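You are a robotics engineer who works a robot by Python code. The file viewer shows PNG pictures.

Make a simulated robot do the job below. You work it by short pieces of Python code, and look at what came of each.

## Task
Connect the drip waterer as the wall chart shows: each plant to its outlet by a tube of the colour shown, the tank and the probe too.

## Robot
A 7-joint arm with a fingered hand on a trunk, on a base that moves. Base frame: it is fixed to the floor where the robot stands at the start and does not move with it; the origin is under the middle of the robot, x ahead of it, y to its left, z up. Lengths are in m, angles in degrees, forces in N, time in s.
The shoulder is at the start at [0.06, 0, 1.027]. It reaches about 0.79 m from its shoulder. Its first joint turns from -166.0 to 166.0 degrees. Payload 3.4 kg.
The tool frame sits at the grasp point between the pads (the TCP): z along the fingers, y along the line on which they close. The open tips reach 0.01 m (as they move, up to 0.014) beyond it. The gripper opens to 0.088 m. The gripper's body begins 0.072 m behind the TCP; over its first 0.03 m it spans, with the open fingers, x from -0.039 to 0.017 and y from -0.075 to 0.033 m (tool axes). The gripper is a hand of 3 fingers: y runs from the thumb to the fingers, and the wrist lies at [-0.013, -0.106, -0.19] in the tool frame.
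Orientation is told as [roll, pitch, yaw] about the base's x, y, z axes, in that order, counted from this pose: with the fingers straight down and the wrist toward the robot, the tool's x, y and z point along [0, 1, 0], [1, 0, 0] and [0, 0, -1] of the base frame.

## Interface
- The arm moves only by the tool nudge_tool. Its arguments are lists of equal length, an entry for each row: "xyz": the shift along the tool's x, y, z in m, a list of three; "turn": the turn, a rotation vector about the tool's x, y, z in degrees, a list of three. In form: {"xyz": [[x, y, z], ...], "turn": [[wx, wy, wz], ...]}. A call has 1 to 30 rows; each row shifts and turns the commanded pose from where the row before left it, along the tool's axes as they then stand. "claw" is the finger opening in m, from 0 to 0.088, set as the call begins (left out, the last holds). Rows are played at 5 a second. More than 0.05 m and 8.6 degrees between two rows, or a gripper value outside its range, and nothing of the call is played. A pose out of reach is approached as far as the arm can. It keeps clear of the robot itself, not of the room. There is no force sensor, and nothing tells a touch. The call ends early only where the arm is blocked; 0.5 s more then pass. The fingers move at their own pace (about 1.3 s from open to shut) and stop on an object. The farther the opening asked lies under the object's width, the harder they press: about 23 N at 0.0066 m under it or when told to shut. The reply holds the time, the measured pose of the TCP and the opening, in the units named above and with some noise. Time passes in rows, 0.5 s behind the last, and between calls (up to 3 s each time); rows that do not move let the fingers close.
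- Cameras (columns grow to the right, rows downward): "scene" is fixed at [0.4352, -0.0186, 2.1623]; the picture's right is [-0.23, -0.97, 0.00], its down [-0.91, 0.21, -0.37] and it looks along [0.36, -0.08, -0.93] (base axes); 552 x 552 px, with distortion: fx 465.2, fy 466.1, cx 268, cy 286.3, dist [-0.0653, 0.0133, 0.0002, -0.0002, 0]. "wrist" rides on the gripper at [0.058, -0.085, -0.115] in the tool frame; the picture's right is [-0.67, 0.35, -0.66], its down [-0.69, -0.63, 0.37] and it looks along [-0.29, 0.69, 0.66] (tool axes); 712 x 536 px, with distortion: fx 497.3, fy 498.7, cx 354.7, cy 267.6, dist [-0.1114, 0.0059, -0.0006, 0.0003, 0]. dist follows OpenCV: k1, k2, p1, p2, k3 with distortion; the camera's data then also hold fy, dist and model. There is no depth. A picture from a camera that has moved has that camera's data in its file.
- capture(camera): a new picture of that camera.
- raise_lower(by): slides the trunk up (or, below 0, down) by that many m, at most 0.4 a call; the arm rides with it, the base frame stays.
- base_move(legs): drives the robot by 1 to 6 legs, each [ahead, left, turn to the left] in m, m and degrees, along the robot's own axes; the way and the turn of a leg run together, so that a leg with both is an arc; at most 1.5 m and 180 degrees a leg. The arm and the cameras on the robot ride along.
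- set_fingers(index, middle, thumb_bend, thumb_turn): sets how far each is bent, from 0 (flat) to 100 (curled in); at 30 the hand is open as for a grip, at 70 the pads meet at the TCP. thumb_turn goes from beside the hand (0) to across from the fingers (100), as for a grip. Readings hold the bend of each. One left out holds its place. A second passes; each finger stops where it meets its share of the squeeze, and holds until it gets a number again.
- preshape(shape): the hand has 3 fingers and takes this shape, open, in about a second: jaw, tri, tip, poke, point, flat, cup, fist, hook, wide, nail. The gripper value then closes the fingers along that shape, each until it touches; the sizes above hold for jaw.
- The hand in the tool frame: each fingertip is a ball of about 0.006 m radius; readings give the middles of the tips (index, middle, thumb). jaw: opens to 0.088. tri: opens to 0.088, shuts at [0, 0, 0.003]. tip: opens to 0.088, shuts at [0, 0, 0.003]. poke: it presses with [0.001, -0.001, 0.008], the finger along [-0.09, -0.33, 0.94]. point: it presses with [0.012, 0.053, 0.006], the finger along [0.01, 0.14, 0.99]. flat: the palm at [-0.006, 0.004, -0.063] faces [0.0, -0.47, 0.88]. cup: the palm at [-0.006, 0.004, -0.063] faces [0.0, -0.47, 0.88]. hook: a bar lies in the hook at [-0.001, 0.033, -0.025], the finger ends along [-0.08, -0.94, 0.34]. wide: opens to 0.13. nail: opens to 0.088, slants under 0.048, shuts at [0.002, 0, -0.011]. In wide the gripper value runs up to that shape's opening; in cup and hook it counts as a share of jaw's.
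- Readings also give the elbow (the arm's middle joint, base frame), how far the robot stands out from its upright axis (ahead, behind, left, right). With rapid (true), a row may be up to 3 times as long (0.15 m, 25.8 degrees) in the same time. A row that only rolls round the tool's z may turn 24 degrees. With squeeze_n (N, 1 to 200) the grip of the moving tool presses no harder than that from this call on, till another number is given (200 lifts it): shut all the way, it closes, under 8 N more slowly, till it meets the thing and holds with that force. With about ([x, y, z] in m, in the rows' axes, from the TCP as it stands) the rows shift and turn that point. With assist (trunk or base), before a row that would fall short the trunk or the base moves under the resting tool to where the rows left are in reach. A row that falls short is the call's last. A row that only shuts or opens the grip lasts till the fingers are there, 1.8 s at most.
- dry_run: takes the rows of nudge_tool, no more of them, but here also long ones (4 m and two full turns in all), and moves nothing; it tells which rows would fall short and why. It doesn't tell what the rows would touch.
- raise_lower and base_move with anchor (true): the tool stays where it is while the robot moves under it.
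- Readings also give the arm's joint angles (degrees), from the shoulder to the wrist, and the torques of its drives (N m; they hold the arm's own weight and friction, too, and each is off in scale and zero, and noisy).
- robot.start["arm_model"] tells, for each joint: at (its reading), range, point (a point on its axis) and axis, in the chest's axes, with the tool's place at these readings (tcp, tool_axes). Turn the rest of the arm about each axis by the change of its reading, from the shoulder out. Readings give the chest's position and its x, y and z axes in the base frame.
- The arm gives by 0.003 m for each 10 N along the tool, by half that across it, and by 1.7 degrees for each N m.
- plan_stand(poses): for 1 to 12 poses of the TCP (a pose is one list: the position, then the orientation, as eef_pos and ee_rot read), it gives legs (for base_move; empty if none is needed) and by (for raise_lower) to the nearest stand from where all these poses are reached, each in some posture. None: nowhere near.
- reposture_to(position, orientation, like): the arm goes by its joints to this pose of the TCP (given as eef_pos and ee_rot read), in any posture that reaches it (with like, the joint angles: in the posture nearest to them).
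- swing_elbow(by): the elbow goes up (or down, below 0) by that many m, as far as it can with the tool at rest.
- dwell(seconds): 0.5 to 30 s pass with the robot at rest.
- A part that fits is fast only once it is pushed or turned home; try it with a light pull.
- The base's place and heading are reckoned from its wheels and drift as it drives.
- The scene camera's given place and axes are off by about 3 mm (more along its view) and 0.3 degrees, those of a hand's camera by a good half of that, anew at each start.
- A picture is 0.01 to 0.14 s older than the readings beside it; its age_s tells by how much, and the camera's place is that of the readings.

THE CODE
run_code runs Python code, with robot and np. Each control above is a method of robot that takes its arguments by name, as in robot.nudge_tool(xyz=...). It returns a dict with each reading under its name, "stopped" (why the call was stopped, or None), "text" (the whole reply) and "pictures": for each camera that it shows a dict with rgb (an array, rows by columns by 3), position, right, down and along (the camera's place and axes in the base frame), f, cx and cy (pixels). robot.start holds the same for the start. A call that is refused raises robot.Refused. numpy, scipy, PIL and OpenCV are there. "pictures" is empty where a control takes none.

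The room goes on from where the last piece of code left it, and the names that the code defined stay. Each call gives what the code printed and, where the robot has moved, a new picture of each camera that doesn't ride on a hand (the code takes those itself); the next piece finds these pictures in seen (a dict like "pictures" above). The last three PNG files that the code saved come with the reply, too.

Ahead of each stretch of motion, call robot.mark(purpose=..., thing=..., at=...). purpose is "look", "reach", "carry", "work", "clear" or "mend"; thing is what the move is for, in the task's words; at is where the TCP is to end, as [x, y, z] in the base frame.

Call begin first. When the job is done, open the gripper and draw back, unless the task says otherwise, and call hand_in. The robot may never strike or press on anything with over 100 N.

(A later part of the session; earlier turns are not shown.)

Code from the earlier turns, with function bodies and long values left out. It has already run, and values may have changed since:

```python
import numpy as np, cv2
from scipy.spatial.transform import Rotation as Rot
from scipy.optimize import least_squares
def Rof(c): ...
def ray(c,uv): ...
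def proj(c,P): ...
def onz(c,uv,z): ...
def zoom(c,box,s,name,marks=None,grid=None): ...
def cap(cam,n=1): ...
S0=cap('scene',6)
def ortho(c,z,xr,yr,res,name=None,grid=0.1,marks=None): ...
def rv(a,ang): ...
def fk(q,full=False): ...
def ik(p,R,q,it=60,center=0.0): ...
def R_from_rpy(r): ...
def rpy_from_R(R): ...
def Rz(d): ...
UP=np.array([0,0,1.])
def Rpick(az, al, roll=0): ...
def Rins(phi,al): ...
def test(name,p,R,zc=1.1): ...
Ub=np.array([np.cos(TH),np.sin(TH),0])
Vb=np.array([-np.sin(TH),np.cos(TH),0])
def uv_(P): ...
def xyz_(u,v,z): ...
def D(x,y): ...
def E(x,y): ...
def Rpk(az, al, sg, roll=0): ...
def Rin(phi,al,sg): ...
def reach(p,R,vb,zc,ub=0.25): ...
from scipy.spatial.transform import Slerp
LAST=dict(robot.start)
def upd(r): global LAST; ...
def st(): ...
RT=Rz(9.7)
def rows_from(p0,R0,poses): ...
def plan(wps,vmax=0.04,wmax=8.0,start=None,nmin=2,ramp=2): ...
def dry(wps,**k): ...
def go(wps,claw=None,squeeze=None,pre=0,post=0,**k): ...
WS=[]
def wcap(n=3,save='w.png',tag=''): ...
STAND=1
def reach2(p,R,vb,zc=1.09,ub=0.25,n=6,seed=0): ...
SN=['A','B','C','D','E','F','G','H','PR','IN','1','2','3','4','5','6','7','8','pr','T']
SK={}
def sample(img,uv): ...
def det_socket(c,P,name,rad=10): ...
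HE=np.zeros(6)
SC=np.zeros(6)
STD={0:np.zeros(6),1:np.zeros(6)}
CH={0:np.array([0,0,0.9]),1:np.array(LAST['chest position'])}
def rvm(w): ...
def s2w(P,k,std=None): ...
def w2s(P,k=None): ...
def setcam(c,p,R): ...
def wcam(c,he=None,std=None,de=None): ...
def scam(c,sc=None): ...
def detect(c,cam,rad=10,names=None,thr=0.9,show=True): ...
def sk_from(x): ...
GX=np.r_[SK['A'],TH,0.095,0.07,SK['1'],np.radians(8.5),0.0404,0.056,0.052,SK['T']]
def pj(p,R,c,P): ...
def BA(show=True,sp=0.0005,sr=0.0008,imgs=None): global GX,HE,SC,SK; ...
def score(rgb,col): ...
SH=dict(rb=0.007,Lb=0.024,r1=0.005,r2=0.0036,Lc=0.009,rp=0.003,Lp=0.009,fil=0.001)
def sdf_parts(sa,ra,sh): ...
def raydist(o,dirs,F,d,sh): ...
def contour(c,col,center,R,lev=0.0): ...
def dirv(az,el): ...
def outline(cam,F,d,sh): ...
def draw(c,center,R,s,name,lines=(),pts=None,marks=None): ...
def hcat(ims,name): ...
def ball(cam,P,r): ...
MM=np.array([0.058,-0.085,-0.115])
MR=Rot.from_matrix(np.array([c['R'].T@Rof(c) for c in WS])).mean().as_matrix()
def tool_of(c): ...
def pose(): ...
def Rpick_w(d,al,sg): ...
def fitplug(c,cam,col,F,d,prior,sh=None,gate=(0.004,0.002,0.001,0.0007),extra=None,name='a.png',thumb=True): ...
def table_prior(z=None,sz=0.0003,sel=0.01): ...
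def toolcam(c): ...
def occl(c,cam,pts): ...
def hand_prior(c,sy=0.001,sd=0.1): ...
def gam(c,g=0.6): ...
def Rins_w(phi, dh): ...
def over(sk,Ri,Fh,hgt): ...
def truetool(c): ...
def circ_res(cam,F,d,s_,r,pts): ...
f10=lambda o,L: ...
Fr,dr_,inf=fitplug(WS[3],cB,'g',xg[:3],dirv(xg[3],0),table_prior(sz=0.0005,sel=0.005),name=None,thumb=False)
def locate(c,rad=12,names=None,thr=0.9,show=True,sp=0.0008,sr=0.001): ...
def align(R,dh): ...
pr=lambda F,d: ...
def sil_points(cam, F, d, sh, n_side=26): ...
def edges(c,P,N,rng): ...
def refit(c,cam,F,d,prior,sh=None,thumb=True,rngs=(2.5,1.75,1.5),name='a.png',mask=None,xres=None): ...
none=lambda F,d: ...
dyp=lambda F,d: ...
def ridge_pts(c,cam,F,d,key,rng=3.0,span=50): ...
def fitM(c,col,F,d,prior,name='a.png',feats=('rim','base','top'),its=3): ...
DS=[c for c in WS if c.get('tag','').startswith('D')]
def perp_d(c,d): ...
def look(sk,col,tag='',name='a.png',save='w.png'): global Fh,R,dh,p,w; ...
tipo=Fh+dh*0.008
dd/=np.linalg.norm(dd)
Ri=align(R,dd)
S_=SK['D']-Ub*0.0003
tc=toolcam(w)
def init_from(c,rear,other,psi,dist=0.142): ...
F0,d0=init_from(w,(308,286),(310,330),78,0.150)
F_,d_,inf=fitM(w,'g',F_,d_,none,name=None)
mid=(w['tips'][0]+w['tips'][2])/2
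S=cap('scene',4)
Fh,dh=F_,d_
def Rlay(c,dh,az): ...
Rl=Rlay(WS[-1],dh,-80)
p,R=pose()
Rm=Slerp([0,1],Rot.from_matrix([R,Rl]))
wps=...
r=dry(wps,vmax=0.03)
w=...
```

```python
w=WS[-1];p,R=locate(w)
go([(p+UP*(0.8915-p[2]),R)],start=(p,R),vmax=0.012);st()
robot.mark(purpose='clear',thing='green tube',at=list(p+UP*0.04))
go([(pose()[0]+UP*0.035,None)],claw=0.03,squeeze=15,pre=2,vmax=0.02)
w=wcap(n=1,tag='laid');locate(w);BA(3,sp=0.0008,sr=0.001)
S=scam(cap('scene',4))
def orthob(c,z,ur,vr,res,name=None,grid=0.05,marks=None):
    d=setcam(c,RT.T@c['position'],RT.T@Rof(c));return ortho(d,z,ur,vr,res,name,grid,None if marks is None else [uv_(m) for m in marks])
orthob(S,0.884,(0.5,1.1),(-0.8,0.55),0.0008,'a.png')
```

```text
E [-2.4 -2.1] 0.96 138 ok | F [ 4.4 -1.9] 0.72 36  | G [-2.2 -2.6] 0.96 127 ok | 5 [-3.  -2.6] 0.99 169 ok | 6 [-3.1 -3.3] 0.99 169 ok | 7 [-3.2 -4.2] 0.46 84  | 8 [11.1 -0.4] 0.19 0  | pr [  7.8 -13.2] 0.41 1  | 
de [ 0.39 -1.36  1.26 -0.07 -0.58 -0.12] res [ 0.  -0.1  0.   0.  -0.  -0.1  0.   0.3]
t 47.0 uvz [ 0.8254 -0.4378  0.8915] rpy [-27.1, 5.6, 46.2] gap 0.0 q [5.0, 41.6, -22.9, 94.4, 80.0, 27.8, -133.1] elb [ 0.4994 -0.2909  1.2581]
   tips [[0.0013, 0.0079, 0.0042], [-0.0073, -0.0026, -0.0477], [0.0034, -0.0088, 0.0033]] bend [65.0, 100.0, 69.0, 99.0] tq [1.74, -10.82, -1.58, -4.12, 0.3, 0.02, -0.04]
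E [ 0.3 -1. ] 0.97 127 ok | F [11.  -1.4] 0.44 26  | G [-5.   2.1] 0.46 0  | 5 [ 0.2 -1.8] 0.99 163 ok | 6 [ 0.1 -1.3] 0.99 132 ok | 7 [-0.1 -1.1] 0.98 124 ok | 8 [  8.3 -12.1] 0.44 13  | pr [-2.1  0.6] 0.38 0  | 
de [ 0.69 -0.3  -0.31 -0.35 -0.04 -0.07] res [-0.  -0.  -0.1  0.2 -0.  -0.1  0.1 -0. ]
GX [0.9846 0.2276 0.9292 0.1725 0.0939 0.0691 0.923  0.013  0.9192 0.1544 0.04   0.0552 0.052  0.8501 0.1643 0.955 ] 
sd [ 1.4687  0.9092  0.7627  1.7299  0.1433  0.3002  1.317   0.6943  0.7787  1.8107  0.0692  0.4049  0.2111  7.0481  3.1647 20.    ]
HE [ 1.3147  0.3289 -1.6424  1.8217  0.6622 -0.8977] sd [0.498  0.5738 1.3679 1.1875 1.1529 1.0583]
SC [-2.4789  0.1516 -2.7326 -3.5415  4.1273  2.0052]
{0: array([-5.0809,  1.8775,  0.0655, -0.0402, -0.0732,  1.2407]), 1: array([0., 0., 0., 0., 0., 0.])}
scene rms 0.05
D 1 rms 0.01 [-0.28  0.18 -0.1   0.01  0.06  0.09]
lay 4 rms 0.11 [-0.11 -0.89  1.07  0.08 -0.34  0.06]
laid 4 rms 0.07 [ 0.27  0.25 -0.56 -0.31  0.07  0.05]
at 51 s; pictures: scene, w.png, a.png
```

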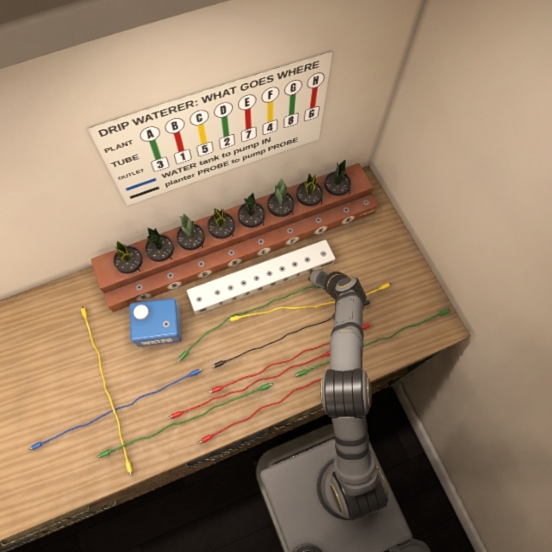

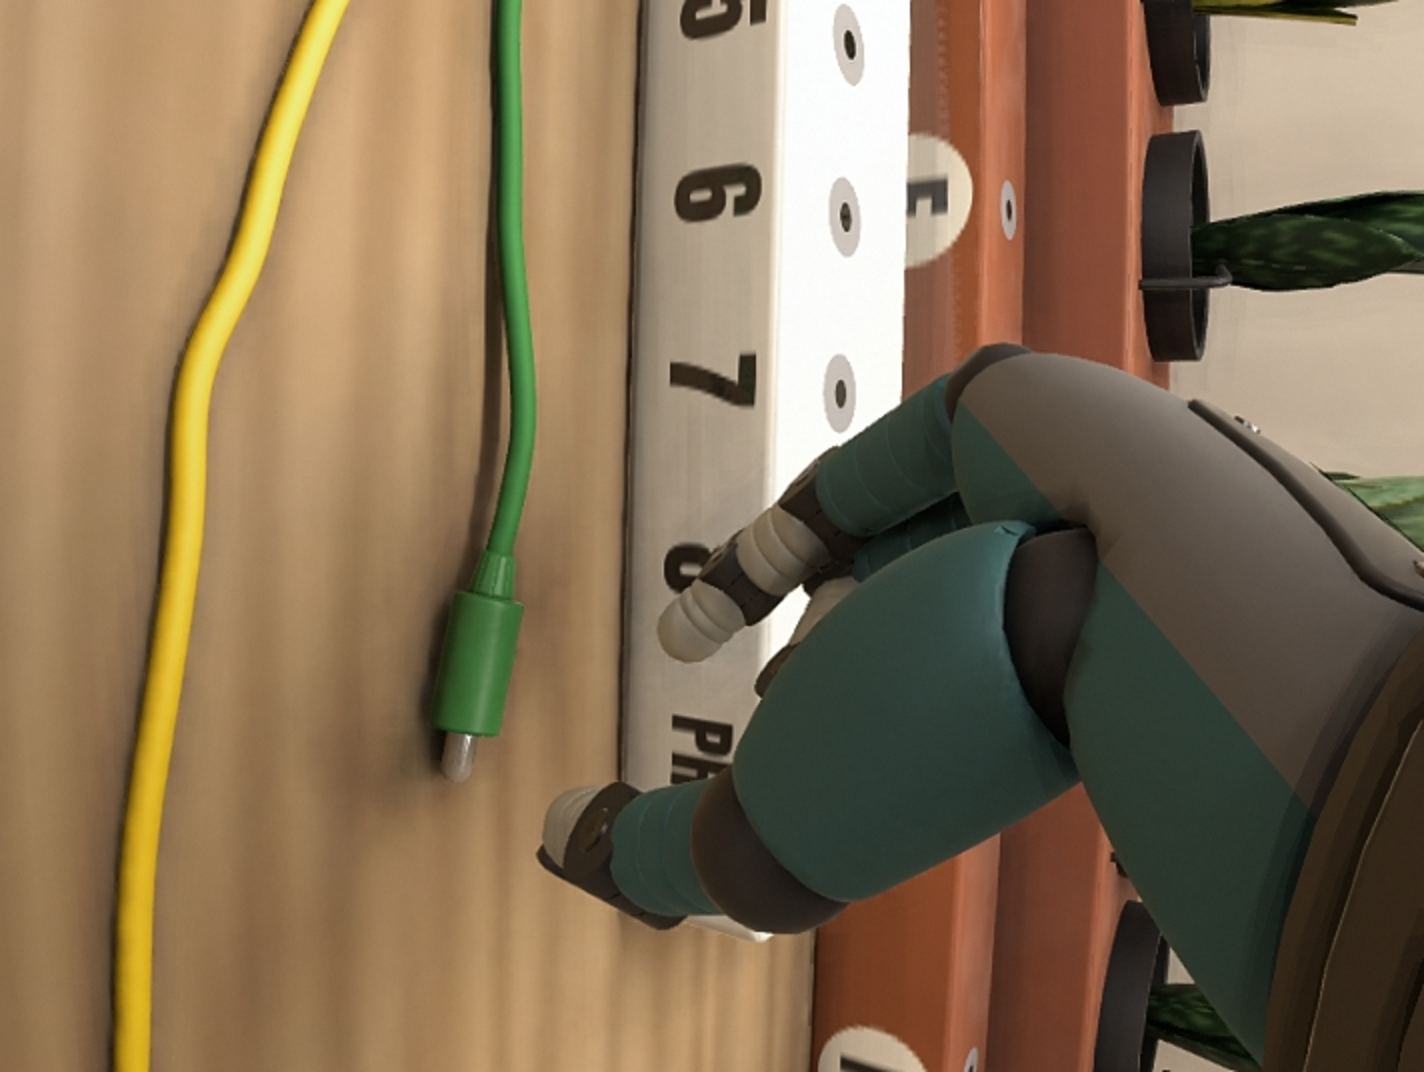

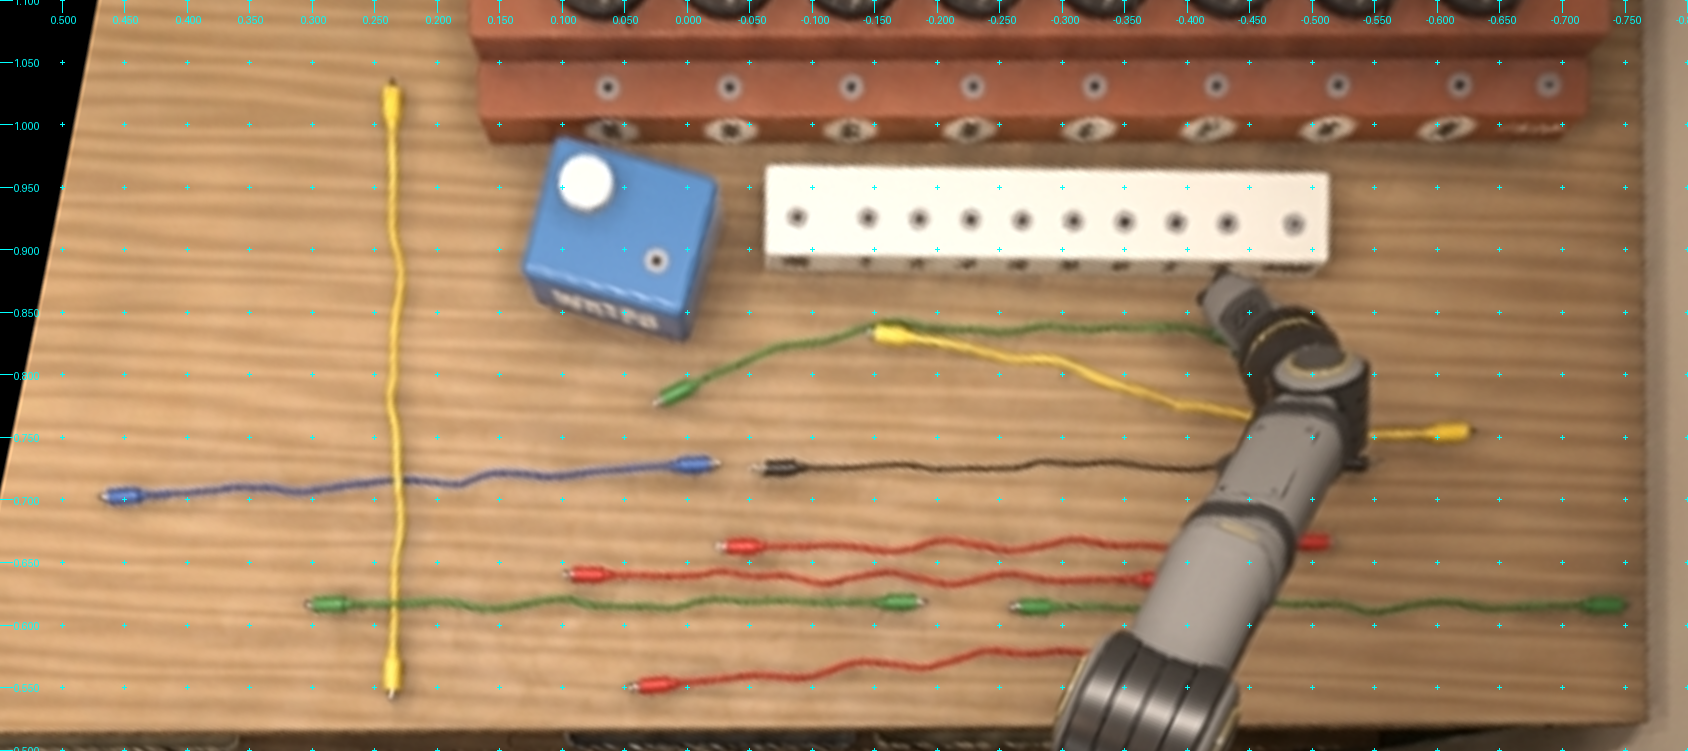

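```python
w=WS[-1];cam=wcam(w,de=w['de'])
ZT=SK['1'][2]-0.0403;print(ZT)
Fq=onz(cam,np.array([232.,367.]),ZT+0.0064);Rq=onz(cam,np.array([244.,299.]),ZT+0.0064);dq=(Fq-Rq)/np.linalg.norm(Fq-Rq);print(np.linalg.norm(Fq-Rq))
for Lb in (0.0245,0.025,0.0255,0.026):
    F_,d_,inf=refit(w,cam,Fq,dq,lambda F,d:np.array([d[2]/0.02]),dict(SH,Lb=Lb),thumb=False,rngs=(3,2,1.5,1.5),name=None);print(Lb,F_,d_,inf['med'],inf['sd'])
    if Lb==0.025: Fq2,dq2=F_,d_
draw(w,proj(cam,Fq2-dq2*0.012),65,8,'a.png',outline(cam,Fq2,dq2,dict(SH,rp=0.003,Lp=0.009)))
```

```text
0.8789055566980709
0.02465383795712999
0.0245 [ 0.8899 -0.3026  0.8846] [-0.1006 -0.9949 -0.0066] 0.21 [0.62 0.12 0.58 1.18 0.71]
0.025 [ 0.8909 -0.3028  0.8838] [-0.099  -0.9951 -0.0063] 0.25 [0.65 0.12 0.61 1.21 0.73]
0.0255 [ 0.8903 -0.3026  0.8843] [-0.104  -0.9946 -0.0067] 0.26 [0.81 0.17 0.77 1.21 0.74]
0.026 [ 0.8903 -0.3026  0.8843] [-0.1056 -0.9944 -0.0088] 0.24 [0.88 0.18 0.82 1.22 0.75]
at 51 s; pictures: a.png
```

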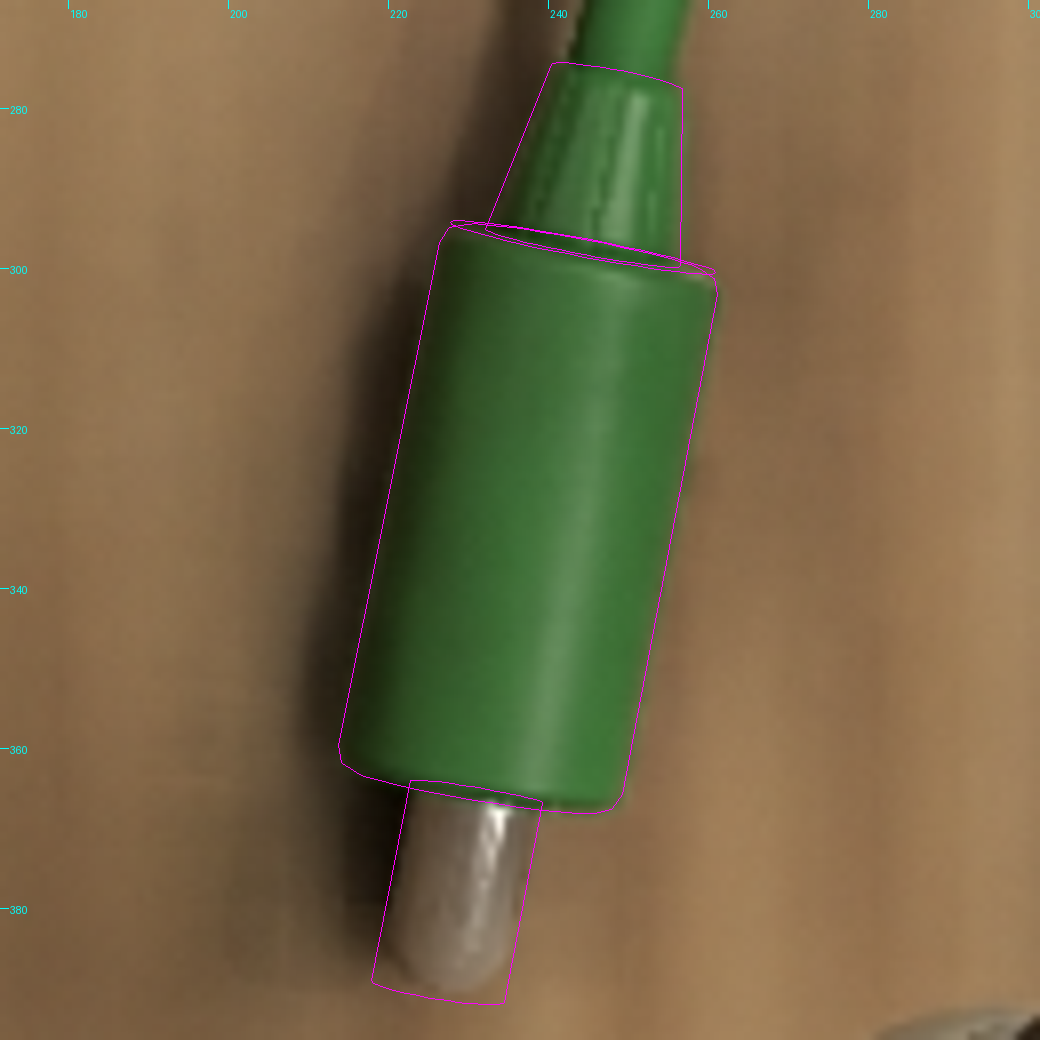

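```python
SH.update(rp=0.0028,Lp=0.0088,Lb=0.0248)
import inspect
HE0=np.array([0.5313,-0.3307,0.0665,1.4307,1.1824,-0.2703])*1e-3
mid0=np.array([0.0003,-0.0003,0.004]);Pc0=(MR@rvm(HE0[3:])).T@(mid0+np.array([1.4,3.4,2.2])*1e-3-(MM+MR@HE0[:3]))
def he_extra(he):
    e=MR@rvm(he[3:])@Pc0+MM+MR@he[:3]-mid0
    return np.array([e[1]/0.0006,(e@np.array([0.6,0,0.8])-0.001)/0.0015])
def BA(show=True,sp=0.0008,sr=0.001,imgs=None):
    global GX,HE,SC,SK,ZT
    ims=[c for c in (imgs or WS) if len(c.get('obs',{}))>0]
    sts=[k for k in STD if k!=1]
    x0=np.r_[GX,HE,SC,np.concatenate([STD[k] for k in sts]),np.concatenate([c.get('de',np.zeros(6)) for c in ims])]
    RC=[Rof(c) for c in ims];RS=Rof(S0);n0=28+6*len(sts)
    def un(x):
        std={1:np.zeros(6)};std.update({k:x[28+6*i:34+6*i] for i,k in enumerate(sts)})
        return sk_from(x[:16]),x[16:22],x[22:28],std,x[n0:].reshape(-1,6)
    def res(x,parts=False):
        sk,he,sc,std,de=un(x);out=[]
        ks=list(S0['obs']);out.append(((pj(S0['position']+sc[:3],rvm(sc[3:])@RS,S0,np.array([sk[k] for k in ks]))-np.array([S0['obs'][k] for k in ks]))/0.12).ravel())
        Rh=rvm(he[3:]);Rk={k:rvm(std[k][3:]) for k in std}
        for c,R,d in zip(ims,RC,de):
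            k=c['stand'];p=Rk[k]@(c['position']+R@he[:3]-CH[k])+CH[k]+std[k][:3]+d[:3];RR=rvm(d[3:])@Rk[k]@R@Rh
            ks=list(c['obs']);out.append(((pj(p,RR,c,np.array([sk[k] for k in ks]))-np.array([c['obs'][k] for k in ks]))/0.25).ravel())
        if parts: return out
        out+=[he/np.r_[0.002,0.002,0.003,[0.0035]*3],sc/np.r_[[0.005]*3,[0.006]*3],(de/np.r_[[sp]*3,[sr]*3]).ravel(),[(x[15]-0.955)/0.02],he_extra(he)]
        for k in sts: out.append(std[k]/np.array([0.015,0.015,0.0005,0.0005,0.0005,0.02]))
        return np.concatenate(out)
    from scipy.sparse import lil_matrix
    m=len(res(x0));Sp=lil_matrix((m,len(x0)),dtype=int);i=2*len(S0['obs']);Sp[:,:n0]=1
    for j,c in enumerate(ims):
        n=2*len(c['obs']);Sp[i:i+n,n0+6*j:n0+6*j+6]=1;i+=n
    i+=12
    for j in range(6*len(ims)): Sp[i+j,n0+j]=1
    from scipy.optimize._numdiff import approx_derivative,group_columns
    Sp=Sp.tocsc();grp=group_columns(Sp);x=x0.copy()
    for it in range(6):
        r=res(x);J=approx_derivative(res,x,method='2-point',abs_step=1e-7,sparsity=(Sp,grp)).toarray()
        wt=1/np.sqrt(1+(r/2.5)**2);Jw=J*wt[:,None];dx=np.linalg.solve(Jw.T@Jw,-Jw.T@(r*wt));x+=dx
        if np.abs(dx).max()<5e-6: break
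    sd=np.sqrt(np.diag(np.linalg.inv(Jw.T@Jw)))
    SK,HE,SC,std,de=un(x);GX=x[:16];STD.update(std);ZT=SK['1'][2]-0.0403
    for c,d in zip(ims,de): c['de']=d
    if show:
        print('GX',GX);print('HE',HE*1e3,'sd',sd[16:22]*1e3,'extra',he_extra(HE));print({k:np.round(STD[k]*1e3,1) for k in STD if k>=STAND})
        rs=res(x,True)
        for c,r_,d in list(zip(ims,rs[1:],de))[-int(show):]: print(c.get('tag',''),len(r_)//2,'rms %.2f'%(np.sqrt((r_**2).mean())*.25),np.round(d*1e3,2))
for c in DS[2:]: c['obs']={}
BA(3)
def scene_plug(S,col,u,v,az):
    # centre and heading of a lying plug in the scene picture, from its colour
    P=xyz_(u,v,ZT+0.0064);d=RT@dirv(np.radians(az),0)
    for it in range(4):
        n=np.cross(UP,d);a,b=np.meshgrid(np.arange(-0.03,0.0301,0.0005),np.arange(-0.012,0.0121,0.0005))
        X=P+a[...,None]*d+b[...,None]*n;sc=np.clip(score(sample(S['rgb'],proj(S,X.reshape(-1,3)).reshape(a.shape+(2,))),col),0,1)
        wd=sc.sum(0);k=np.convolve(wd,np.ones(44),'same');s0=a[0,k.argmax()];m=np.abs(a-s0+0.003)<0.017
        A_=np.c_[np.ones(m.sum()),a[m]-s0]*np.sqrt(sc[m])[:,None];co=np.linalg.lstsq(A_,b[m]*np.sqrt(sc[m]),rcond=None)[0]
        P=P+d*s0+n*co[0];d=d+n*co[1];d/=np.linalg.norm(d)
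    print('plug',uv_(P),'az %.0f'%np.degrees(np.arctan2(d@Vb,d@Ub)));return P+d*0.0124,d
S=scam(cap('scene',4));F,d=scene_plug(S,'g',0.783,0.010,115)
G0=np.array([0,0,0.0035])
def grasp_pose(F,d,al,sg,s=0.017,dyaw=0,h=0.0016):
    Rg=Rpick_w(Rz(dyaw)@d,al,sg);return F-d*s+UP*h-Rg@G0,Rg
pg,Rg=grasp_pose(F,d,40,1,dyaw=-5)
robot.mark(purpose='reach',thing='green tube for plant D',at=list(pg))
p,R=pose();Rm=Slerp([0,1],Rot.from_matrix([R,Rg]))
wps=[(xyz_(0.79,-0.3,0.96),Rm(0.4).as_matrix()),(pg-0.04*Rg[:,2]-Ub*0.008+UP*0.005,Rg)]
r=dry(wps)
if 'every row' in r['text']:
    go(wps,claw=0.026);st();w=wcap(n=1,tag='G3L hover');locate(w)
```

```text
GX [0.9828 0.2276 0.9298 0.1725 0.094  0.0691 0.9212 0.0129 0.9198 0.1544 0.04   0.0552 0.052  0.8485 0.1644 0.955 ]
HE [ 1.0951  0.692  -3.6781  1.3916  0.6023 -0.99  ] sd [0.5281 0.5447 0.7766 1.2062 1.1463 1.0795] extra [ 0.5189 -0.2133]
{1: array([0., 0., 0., 0., 0., 0.])}
D 1 rms 0.00 [-0.05 -0.03 -0.1  -0.03  0.03  0.  ]
lay 4 rms 0.11 [-0.21 -0.47  0.83  0.2  -0.24  0.19]
laid 4 rms 0.07 [ 0.14  0.66 -0.78 -0.26  0.14  0.17]
plug [0.7845 0.008  0.8859] az 116
13 rows: every row is in reach
fingertips at the last pose, as now bent (base frame): [[0.798, 0.125, 0.923], [0.794, 0.084, 0.952], [0.761, 0.103, 0.923]]
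t 54.1 uvz [ 0.7901 -0.0217  0.9256] rpy [39.9, 0.0, 30.3] gap 0.028 q [-20.1, 41.4, -12.6, 94.9, 89.7, 44.0, -64.8] elb [ 0.4965 -0.1944  1.261 ]
   tips [[0.0005, 0.0193, 0.003], [-0.0083, -0.003, -0.0406], [0.0004, -0.0208, 0.0026]] bend [58.0, 93.0, 58.0, 100.0] tq [1.52, -11.79, -1.15, -4.47, 0.28, 0.45, 0.03]
A [-2.7  0.5] 0.96 141 ok | B [-3.1  0.7] 0.97 137 ok | IN [-7.  -3.5] 0.16 0  | T [-3.6  1.3] 0.99 148 ok | 
de [ 0.82 -0.87  0.78 -0.24 -0.02 -0.94] res [ 0.1  0.2  0.1  0.  -0.1 -0.1]
at 54 s; pictures: scene, w.png
```

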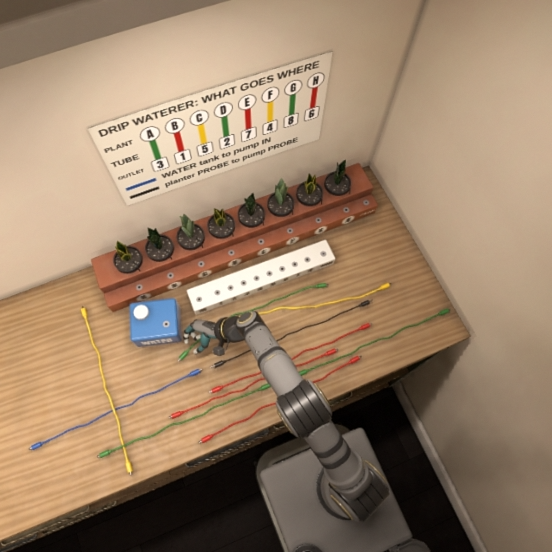

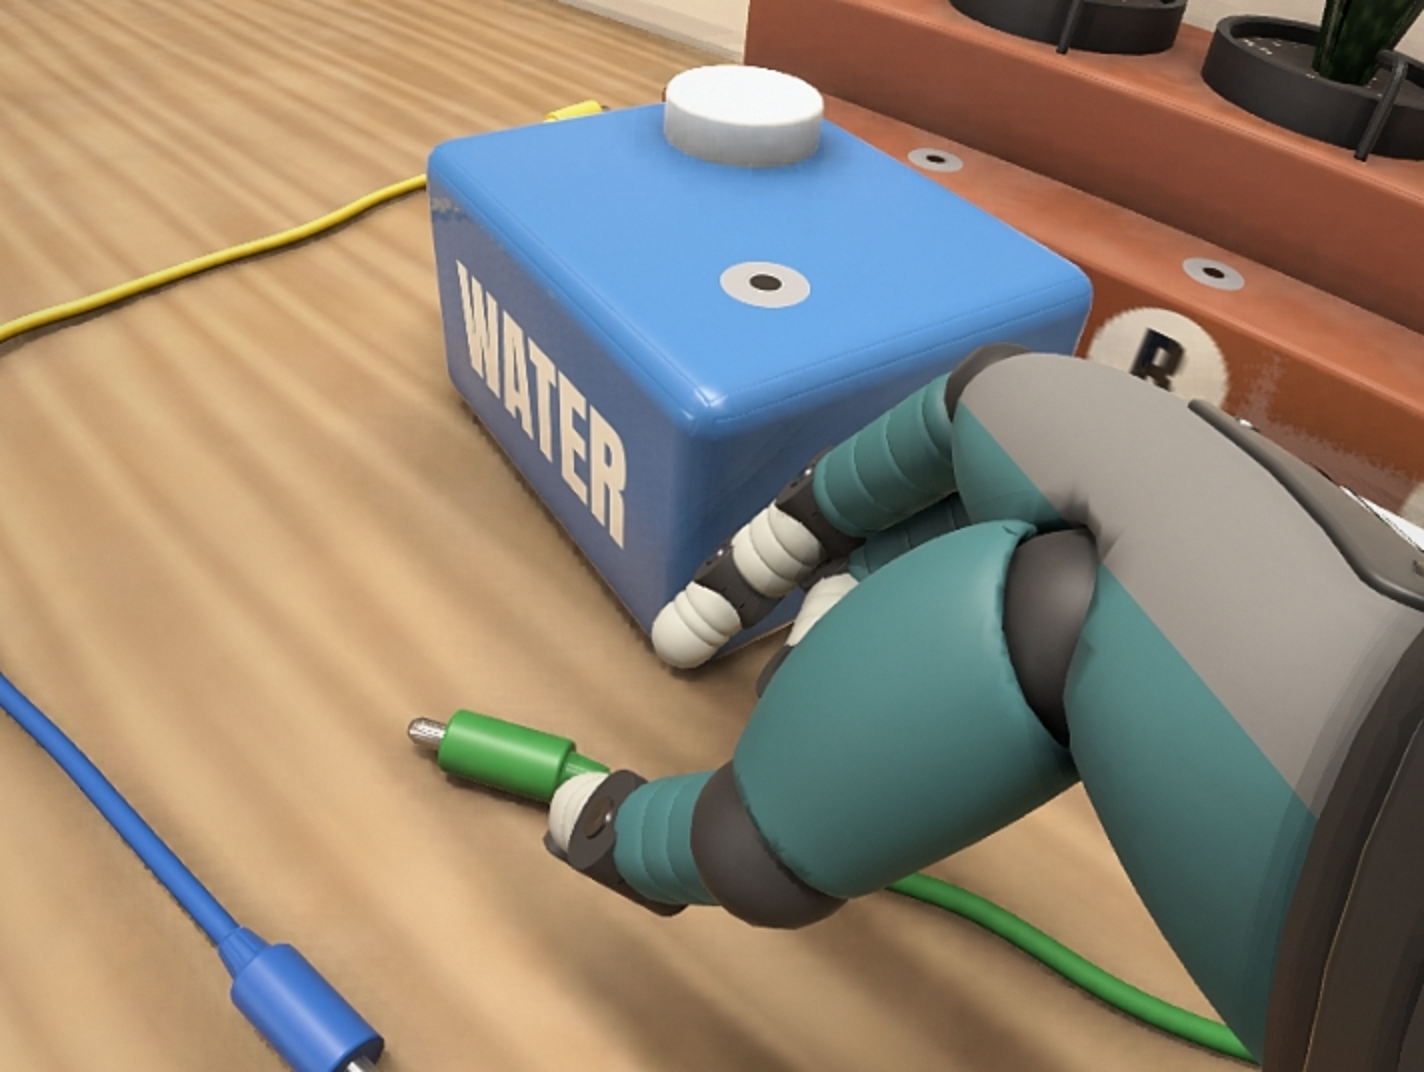

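```python
BA(1)
def see_plug(c,col,F,d,name='a.png',sh=None):
    cam=wcam(c,de=c.get('de'));pri=table_prior(ZT+0.0064,0.0006,0.015)
    F1,d1,_=fitplug(c,cam,col,F,d,pri,gate=(0.006,0.004,0.002,0.001),name=None,sh=sh)
    F2,d2,inf=refit(c,cam,F1,d1,pri,rngs=(2.5,1.5),name=name,sh=sh)
    print('seen',uv_(F2-d2*0.0124),'az %.1f el %.1f'%(np.degrees(np.arctan2(d2@Vb,d2@Ub)),np.degrees(d2[2])),'moved',np.round(uv_(F2-F)*1e3,1),'h %.1f'%(((F2-d2*0.0124)[2]-ZT)*1e3),inf['n'],inf['med'])
    return F2,d2
w=WS[-1];F,d=see_plug(w,'g',F,d)
pg,Rg=grasp_pose(F,d,40,1,h=0.0012);p,R=truetool(w)
go([(pg+UP*0.012-d*0.004,Rg),(pg,Rg)],start=(p,R),claw=0.024,vmax=0.015);st()
w=wcap(n=1,tag='G3L pre');locate(w);F,d=see_plug(w,'g',F,d,'b.png');p,R=truetool(w);print('to go',uv_(grasp_pose(F,d,40,1,h=0.0012)[0]-p)*1e3)
```

```text
GX [0.9822 0.228  0.9299 0.1732 0.094  0.0691 0.9207 0.0131 0.9199 0.1551 0.04   0.0552 0.052  0.8481 0.1646 0.9548]
HE [ 1.1152  0.6645 -4.1719  1.448   0.7099 -1.3657] sd [0.5012 0.522  0.6811 1.1472 1.0942 0.9777] extra [ 0.0114 -0.3571]
{1: array([0., 0., 0., 0., 0., 0.])}
G3L hover 3 rms 0.04 [ 0.5  -0.55  0.35 -0.17 -0.28 -0.34]
seen [0.7831 0.0095 0.8859] az 115.8 el 0.0 moved [-1.4  1.5 -0. ] h 6.3 88 0.08
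t 55.8 uvz [0.7878 0.0003 0.8922] rpy [40.0, -0.9, 34.8] gap 0.0214 q [-19.6, 48.6, -9.8, 89.7, 91.2, 44.8, -69.5] elb [ 0.5128 -0.1932  1.2304]
   tips [[0.0008, 0.0169, 0.0037], [-0.0069, -0.0034, -0.0397], [0.0008, -0.0174, 0.0029]] bend [59.0, 93.0, 60.0, 100.0] tq [-2.95, -10.18, 2.17, -4.61, 0.39, 0.47, 0.0]
A [  3.9 -12. ] 0.29 43  | B [ 1.  -1.7] 0.98 131 ok | T [-4.4 -4.8] 0.99 130 ok | 
de [ 3.25  0.4  -2.37 -0.19 -0.85  1.38] res [-0.3 -0.5  0.2  0.4]
seen [0.7863 0.0086 0.8854] az 115.8 el 0.0 moved [ 3.2 -0.9 -0.5] h 5.8 88 0.13
to go [-1.2024  3.9433 -0.8409]
at 56 s; pictures: scene, a.png, w.png, b.png
```

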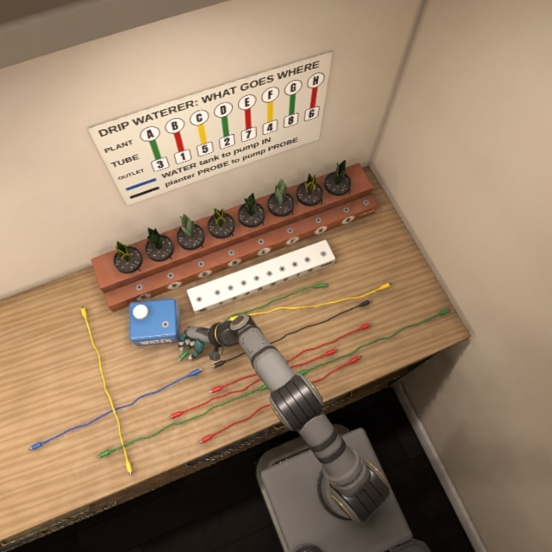

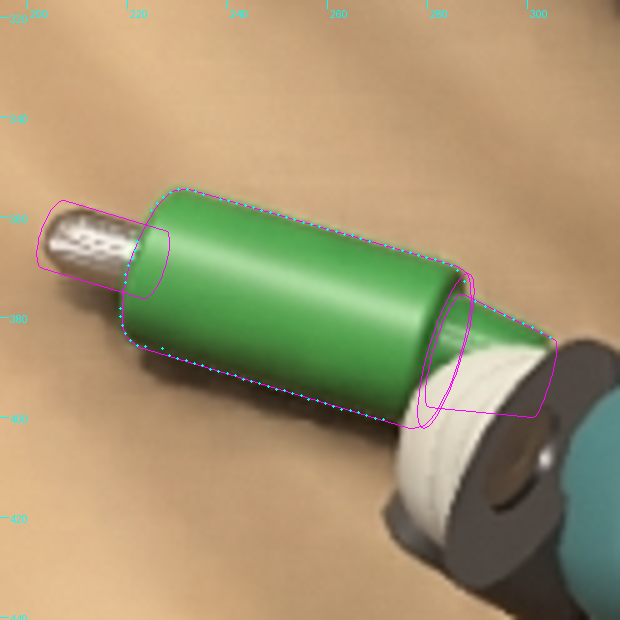

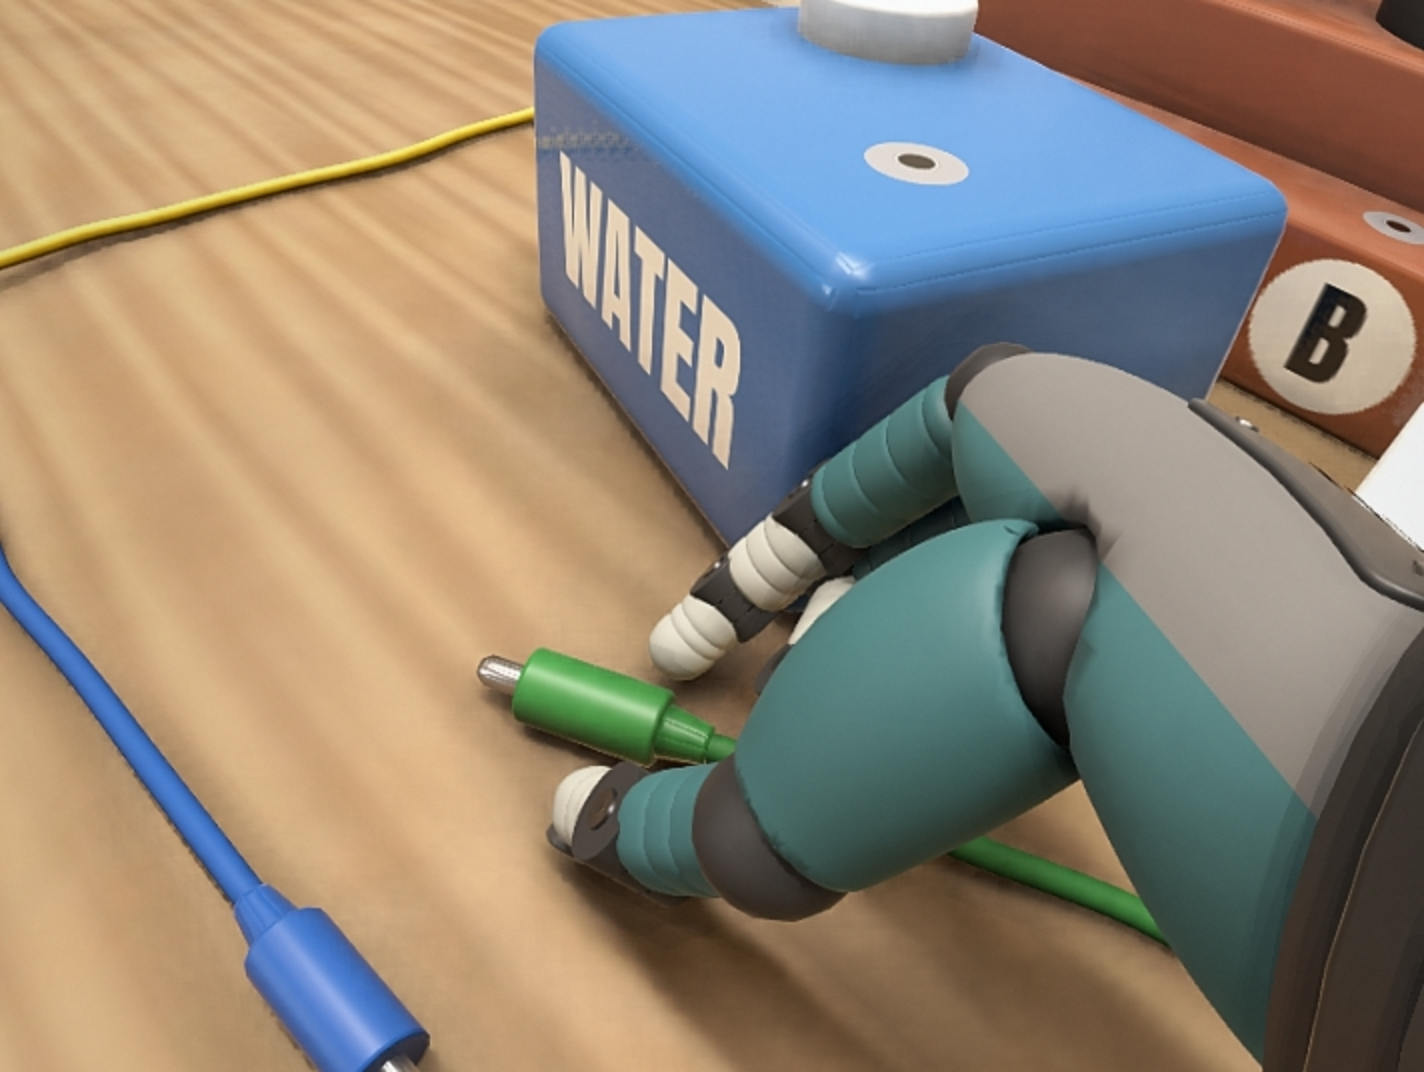

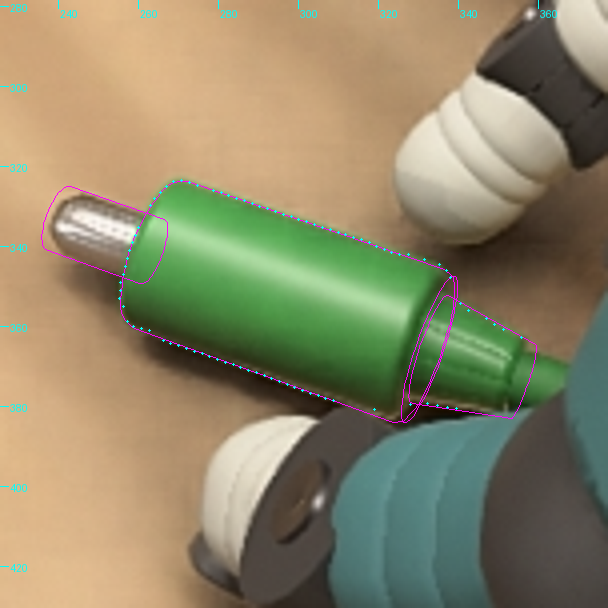

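```python
WS[-1]['obs']={}
p,R=truetool(WS[-1]);pg,Rg=grasp_pose(F,d,40,1,h=0.0012,dyaw=-8)
go([(p+(pg-p)*np.array([1,0.0,1]),Rg)],start=(p,R),nmin=2);st()
upd(robot.nudge_tool(xyz=[[0,0,0]],turn=[[0,0,0]],claw=0.0,squeeze_n=15));st()
p,R=pose();Fh,dh=R.T@(F-p),R.T@d
robot.mark(purpose='carry',thing='green tube to plant D',at=list(SK['D']+[0,0,0.02]))
go([(p+UP*0.012-Vb*0.002-Ub*0.002,None),(p+UP*0.035-Vb*0.02-Ub*0.005,None)],vmax=0.015);st()
w=wcap(n=1,tag='G3L lifted');locate(w)
def hand_fit(c,col,F,d,name='a.png',sh=None):
    tc=toolcam(c);F1,d1,_=fitplug(c,tc,col,F,d,hand_prior(c,0.001,0.1),gate=(0.006,0.004,0.002,0.001),name=None,sh=sh)
    F2,d2,inf=refit(c,tc,F1,d1,hand_prior(c,0.0015,0.15),rngs=(2.5,1.5,1.5),name=name,sh=sh);mid=(c['tips'][0]+c['tips'][2])/2
    print('held F',F2,'d',d2,'al %.1f'%np.degrees(np.arctan2(d2[2],abs(d2[0]))),'s %.1f'%((mid-F2)@d2*1e3),'off',np.round((F2+d2*((mid-F2)@d2)-mid)*1e3,1),inf['n'],inf['med'],inf['sd'])
    return F2,d2
Fh,dh=hand_fit(w,'g',Fh,dh)
```

```text
t 57.1 uvz [0.7857 0.0038 0.8911] rpy [40.0, 0.1, 27.7] gap 0.0252 q [-22.4, 45.5, -10.5, 95.4, 98.8, 39.0, -70.8] elb [ 0.5049 -0.182   1.2448]
   tips [[0.0008, 0.0202, 0.0045], [-0.0069, -0.0034, -0.0397], [0.0008, -0.0174, 0.0029]] bend [56.0, 93.0, 59.0, 100.0] tq [-1.15, -10.44, 0.94, -3.94, 0.22, 0.37, 0.03]
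t 58.8 uvz [0.7844 0.0064 0.8888] rpy [40.1, 0.7, 28.2] gap 0.0058 q [-22.6, 45.9, -10.6, 94.8, 97.6, 39.2, -69.5] elb [ 0.5032 -0.1819  1.2436]
   tips [[0.0, 0.0087, 0.0047], [-0.0068, -0.0034, -0.0453], [0.0015, -0.0097, 0.0022]] bend [66.0, 97.0, 66.0, 100.0] tq [1.5, -10.46, -1.41, -2.7, -0.06, 0.09, -0.1]
t 60.3 uvz [ 0.7788 -0.0137  0.9249] rpy [40.0, 0.7, 28.2] gap 0.0071 q [-21.8, 39.4, -12.4, 98.6, 92.4, 41.0, -65.4] elb [ 0.4896 -0.1956  1.2694]
   tips [[-0.0004, 0.0105, 0.0038], [-0.0077, -0.0028, -0.0489], [-0.0001, -0.011, 0.0023]] bend [65.0, 100.0, 66.0, 100.0] tq [1.81, -11.85, -1.3, -3.9, 0.29, 0.45, 0.02]
A [ 1.2 -0.5] 0.96 148 ok | B [ 1.8 -0.7] 0.97 140 ok | IN [ 6.  -6.3] 0.42 43  | T [-3.1 -2.6] 0.99 153 ok | 
de [ 2.5  -0.16 -1.96  0.68 -0.72  4.64] res [-0.9 -0.8 -0.3 -0.1  1.1  0.6]
held F [ 0.0101 -0.0009  0.0154] d [ 0.8019 -0.1572  0.5764] al 35.7 s -15.5 off [-2.1  1.8  3.4] 67 0.09 [0.23 0.41 0.59 0.23 1.63]
at 60 s; pictures: scene, w.png, a.png
```

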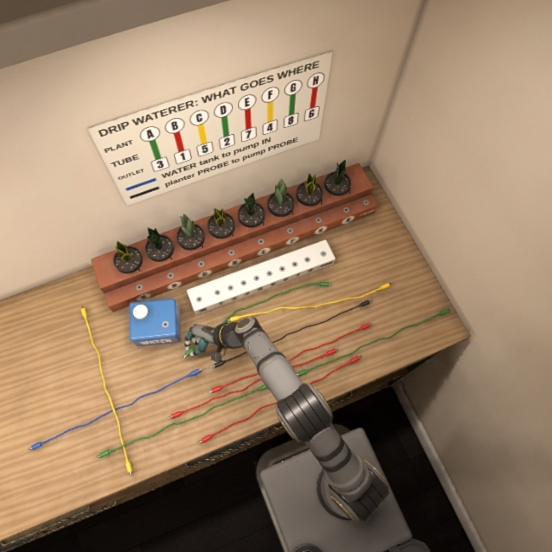

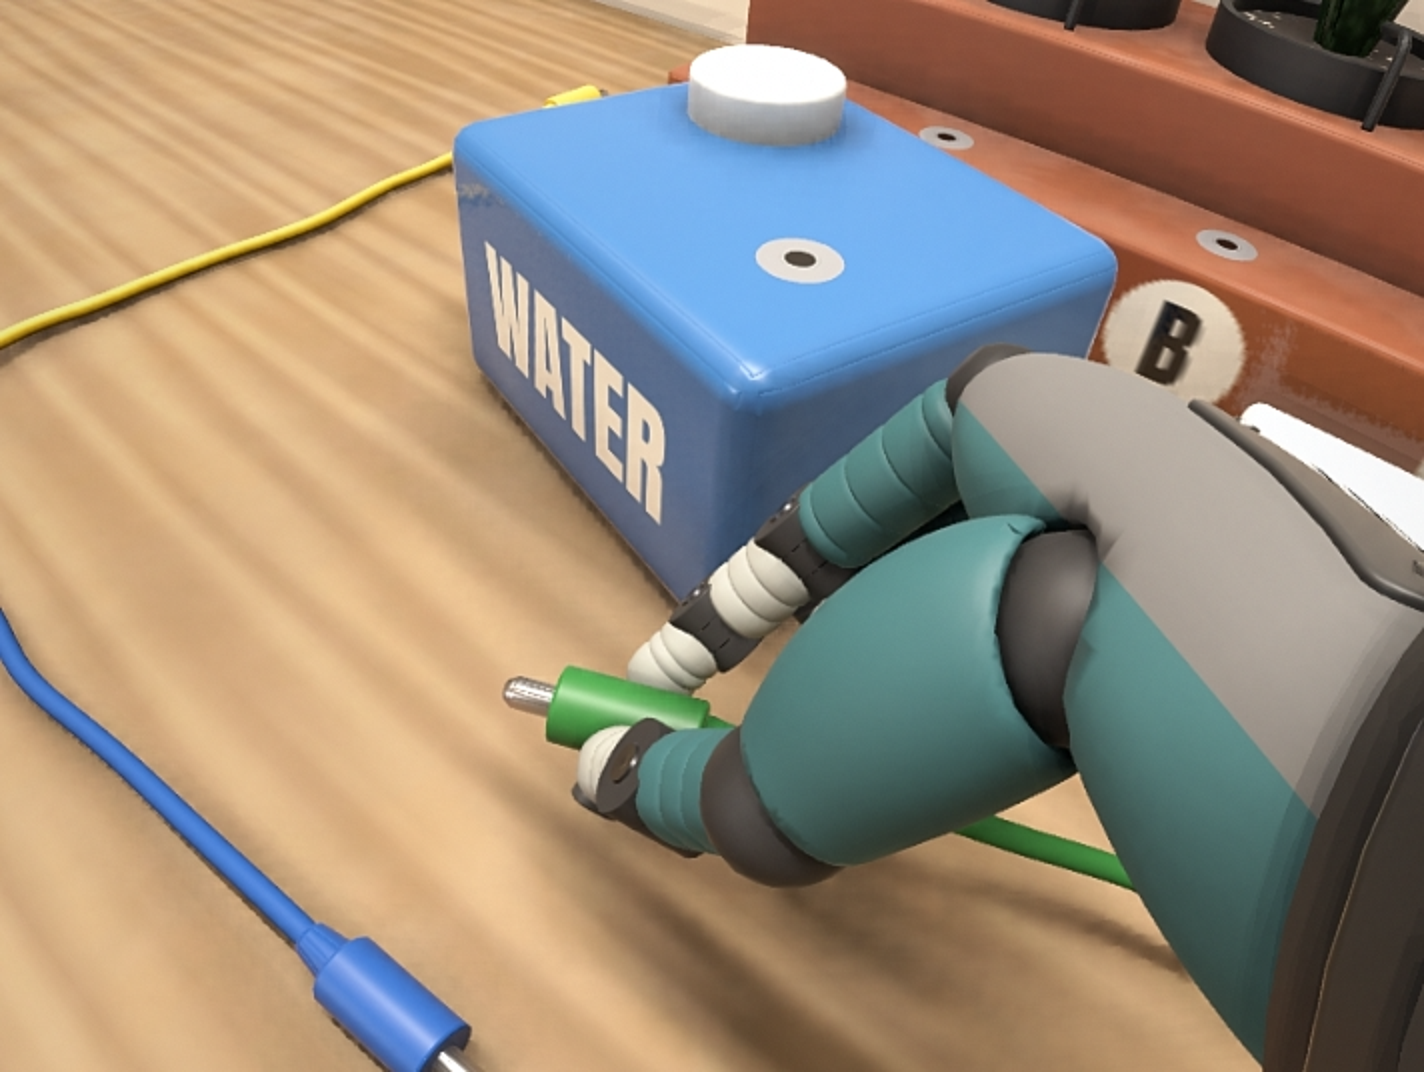

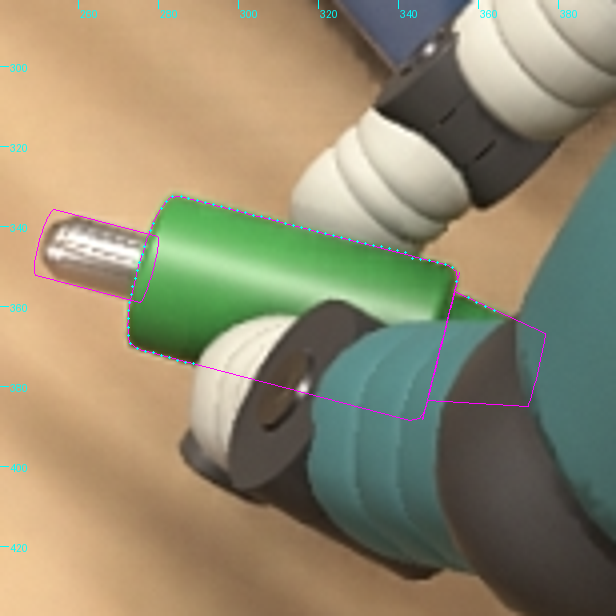

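```python
for c in WS[-2:]: c['obs']={k:v for k,v in c['obs'].items() if k!='T'}
SNF=[k for k in SN if k!='T']
def locate(c,rad=12,names=None,thr=0.9,show=False,sp=0.0008,sr=0.001):
    c.pop('de',None);detect(c,wcam(c),rad,names or SNF,thr,show);cam=wcam(c);ks=list(c['obs'])
    if not ks: c['de']=np.zeros(6);return truetool(c)
    Rc=Rof(cam);P=np.array([SK[k] for k in ks]);U=np.array([c['obs'][k] for k in ks])
    fn=lambda d:np.r_[((pj(cam['position']+d[:3],rvm(d[3:])@Rc,c,P)-U)/0.3).ravel(),d/np.r_[[sp]*3,[sr]*3]]
    o=least_squares(fn,np.zeros(6),x_scale=1e-3,loss='soft_l1',f_scale=3);c['de']=o.x
    if show or np.abs(o.fun[:-6]).max()>3: print('de',np.round(o.x*1e3,2),ks,'res',np.round(o.fun[:-6]*.3,1))
    return truetool(c)
for c in WS[-2:]: locate(c,show=True)
lst=[(WS[3],Fr,dr_),([c for c in WS if c.get('tag')=='laid'][0],Fq2,dq2),(WS[-3],F,d),(WS[-2],F,d)]
for c,F0,d0 in lst:
    cam=wcam(c,de=c['de']);pri=table_prior(ZT+0.0064,0.0001,0.003)
    F1,d1,_=fitplug(c,cam,'g',F0,d0,pri,name=None,gate=(0.006,0.004,0.002,0.001));F1,d1,_=refit(c,cam,F1,d1,pri,name=None)
    P,N=sil_points(cam,F1,d1,SH);E_,b,ok=edges(c,P,N,1.75);ok&=~occl(c,cam,P);dr=ray(cam,E_[ok])
    def fn(x):
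        sh=dict(SH,rb=x[3],Lb=x[4],fil=x[5]);v,t,sa=raydist(cam['position'],dr,np.r_[x[:2],ZT+0.0064],dirv(x[2],0),sh);return np.r_[v/t*497,(x[5]-0.001)/0.001]
    o=least_squares(fn,np.r_[F1[:2],np.arctan2(d1[1],d1[0]),SH['rb'],SH['Lb'],0.001],loss='cauchy',f_scale=0.3,x_scale=[1e-3,1e-3,.02,1e-4,1e-4,1e-4])
    print(c.get('tag'),uv_(np.r_[o.x[:2],0]),np.degrees(o.x[2]),o.x[3:]*1e3,np.median(np.abs(o.fun)),'range',np.linalg.norm(F1-cam['position']))
    p,R=truetool(c);print('    in tool',R.T@(np.r_[o.x[:2],ZT+0.0064]-p))
```

```text
A [  3.9 -12. ] 0.29 43  | B [ 1.  -1.7] 0.98 131 ok | 
de [-0.23 -0.   -0.75 -0.09  0.35  0.03] ['B'] res [-0.  0.]
A [ 1.2 -0.5] 0.96 148 ok | B [ 1.8 -0.7] 0.97 140 ok | IN [ 6.  -6.3] 0.42 43  | 
de [-0.3   0.57 -0.5   0.22  0.31  0.2 ] ['A', 'B'] res [ 0.1 -0.1 -0.1  0.1]
 [ 0.8385 -0.49    0.    ] -59.01096051702115 [ 6.4294 24.22    0.9759] 0.09783432298094348 range 0.20390653322092747
    in tool [ 0.001  -0.011   0.0616]
laid [ 0.8234 -0.4478  0.    ] -96.13083182323385 [ 6.4512 24.398   1.5393] 0.12901239903258577 range 0.1843600966917139
    in tool [ 0.0137 -0.0031  0.0393]
G3L hover [0.7776 0.0207 0.    ] 125.62116612899136 [ 6.4207 24.4272  1.1993] 0.08590062784140634 range 0.205584955406488
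    in tool [0.0093 0.0045 0.0588]
G3L pre [0.7779 0.0205 0.    ] 125.39844952567914 [ 6.4786 24.1548  0.6468] 0.11160633755481172 range 0.16978633987537392
    in tool [0.0144 0.001  0.0196]
at 60 s; pictures: none, as the robot has not moved
```

```python
SH.update(rb=0.00645,Lb=0.0243,Lp=0.009,Lc=0.008)
FEAT=dict(rim=(-0.0241,0.00597,1),base=(-0.0246,0.0041,-1),top=(-0.0321,0.0027,1))
w=WS[-1];Fh,dh=hand_fit(w,'g',Fh,dh,name=None)
Ri=Rins_w(-52,dh);ph=over('D',Ri,Fh,0.024)
p,R=truetool(w);Rm=Slerp([0,1],Rot.from_matrix([R,Ri]))
wps=[(xyz_(0.80,-0.08,0.985),Rm(0.3).as_matrix()),(xyz_(0.93,-0.19,1.02),Rm(0.85).as_matrix()),(ph+[0,0,0.025],Ri),(ph,Ri)]
r=dry(wps,vmax=0.03)
if 'every row' in r['text']:
    go(wps,vmax=0.03,start=(p,R));st();w=wcap(n=1,tag='D hoverP');p,R=locate(w,show=True)
    Fh,dh=hand_fit(w,'g',Fh,dh);print('tip-sock',np.round(uv_(p+R@(Fh+dh*SH['Lp'])-SK['D'])*1e3,1),'tilt',np.round(np.degrees(uv_(R@dh)[:2]),1))
```

```text
held F [ 0.0099 -0.0011  0.0149] d [ 0.7788 -0.1235  0.615 ] al 38.3 s -15.3 off [-1.7  1.1  2.4] 66 0.09 [0.23 0.39 0.54 0.24 1.92]
16 rows: every row is in reach
fingertips at the last pose, as now bent (base frame): [[1.035, -0.039, 0.97], [0.998, -0.023, 1.007], [1.018, -0.052, 0.969]]
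t 64.3 uvz [ 1.0039 -0.2166  0.9733] rpy [-51.9, -7.1, 42.1] gap 0.0061 q [-34.8, 67.2, -49.3, 60.2, 32.8, 5.4, -43.4] elb [ 0.5278 -0.1377  1.1697]
   tips [[0.001, 0.0096, 0.0039], [-0.0076, -0.0021, -0.0499], [0.0007, -0.0099, 0.0028]] bend [66.0, 100.0, 67.0, 100.0] tq [0.82, -13.85, -3.95, -3.65, -0.1, -0.68, -0.02]
C [-0.5 -1.2] 0.98 129 ok | D [-1.   0.4] 0.92 70 ok | 
de [ 0.88 -0.01 -0.08 -0.29 -0.11  0.13] ['C', 'D'] res [-0.1  0.   0.1 -0.1]
held F [ 0.0098 -0.0002  0.0158] d [ 0.7851 -0.0475  0.6176] al 38.2 s -14.8 off [-2.6  0.7  3.4] 53 0.2 [0.31 0.61 0.86 0.38 2.81]
tip-sock [ 1.2  1.4 16.9] tilt [3.8 2.4]
at 64 s; pictures: scene, w.png, a.png
```

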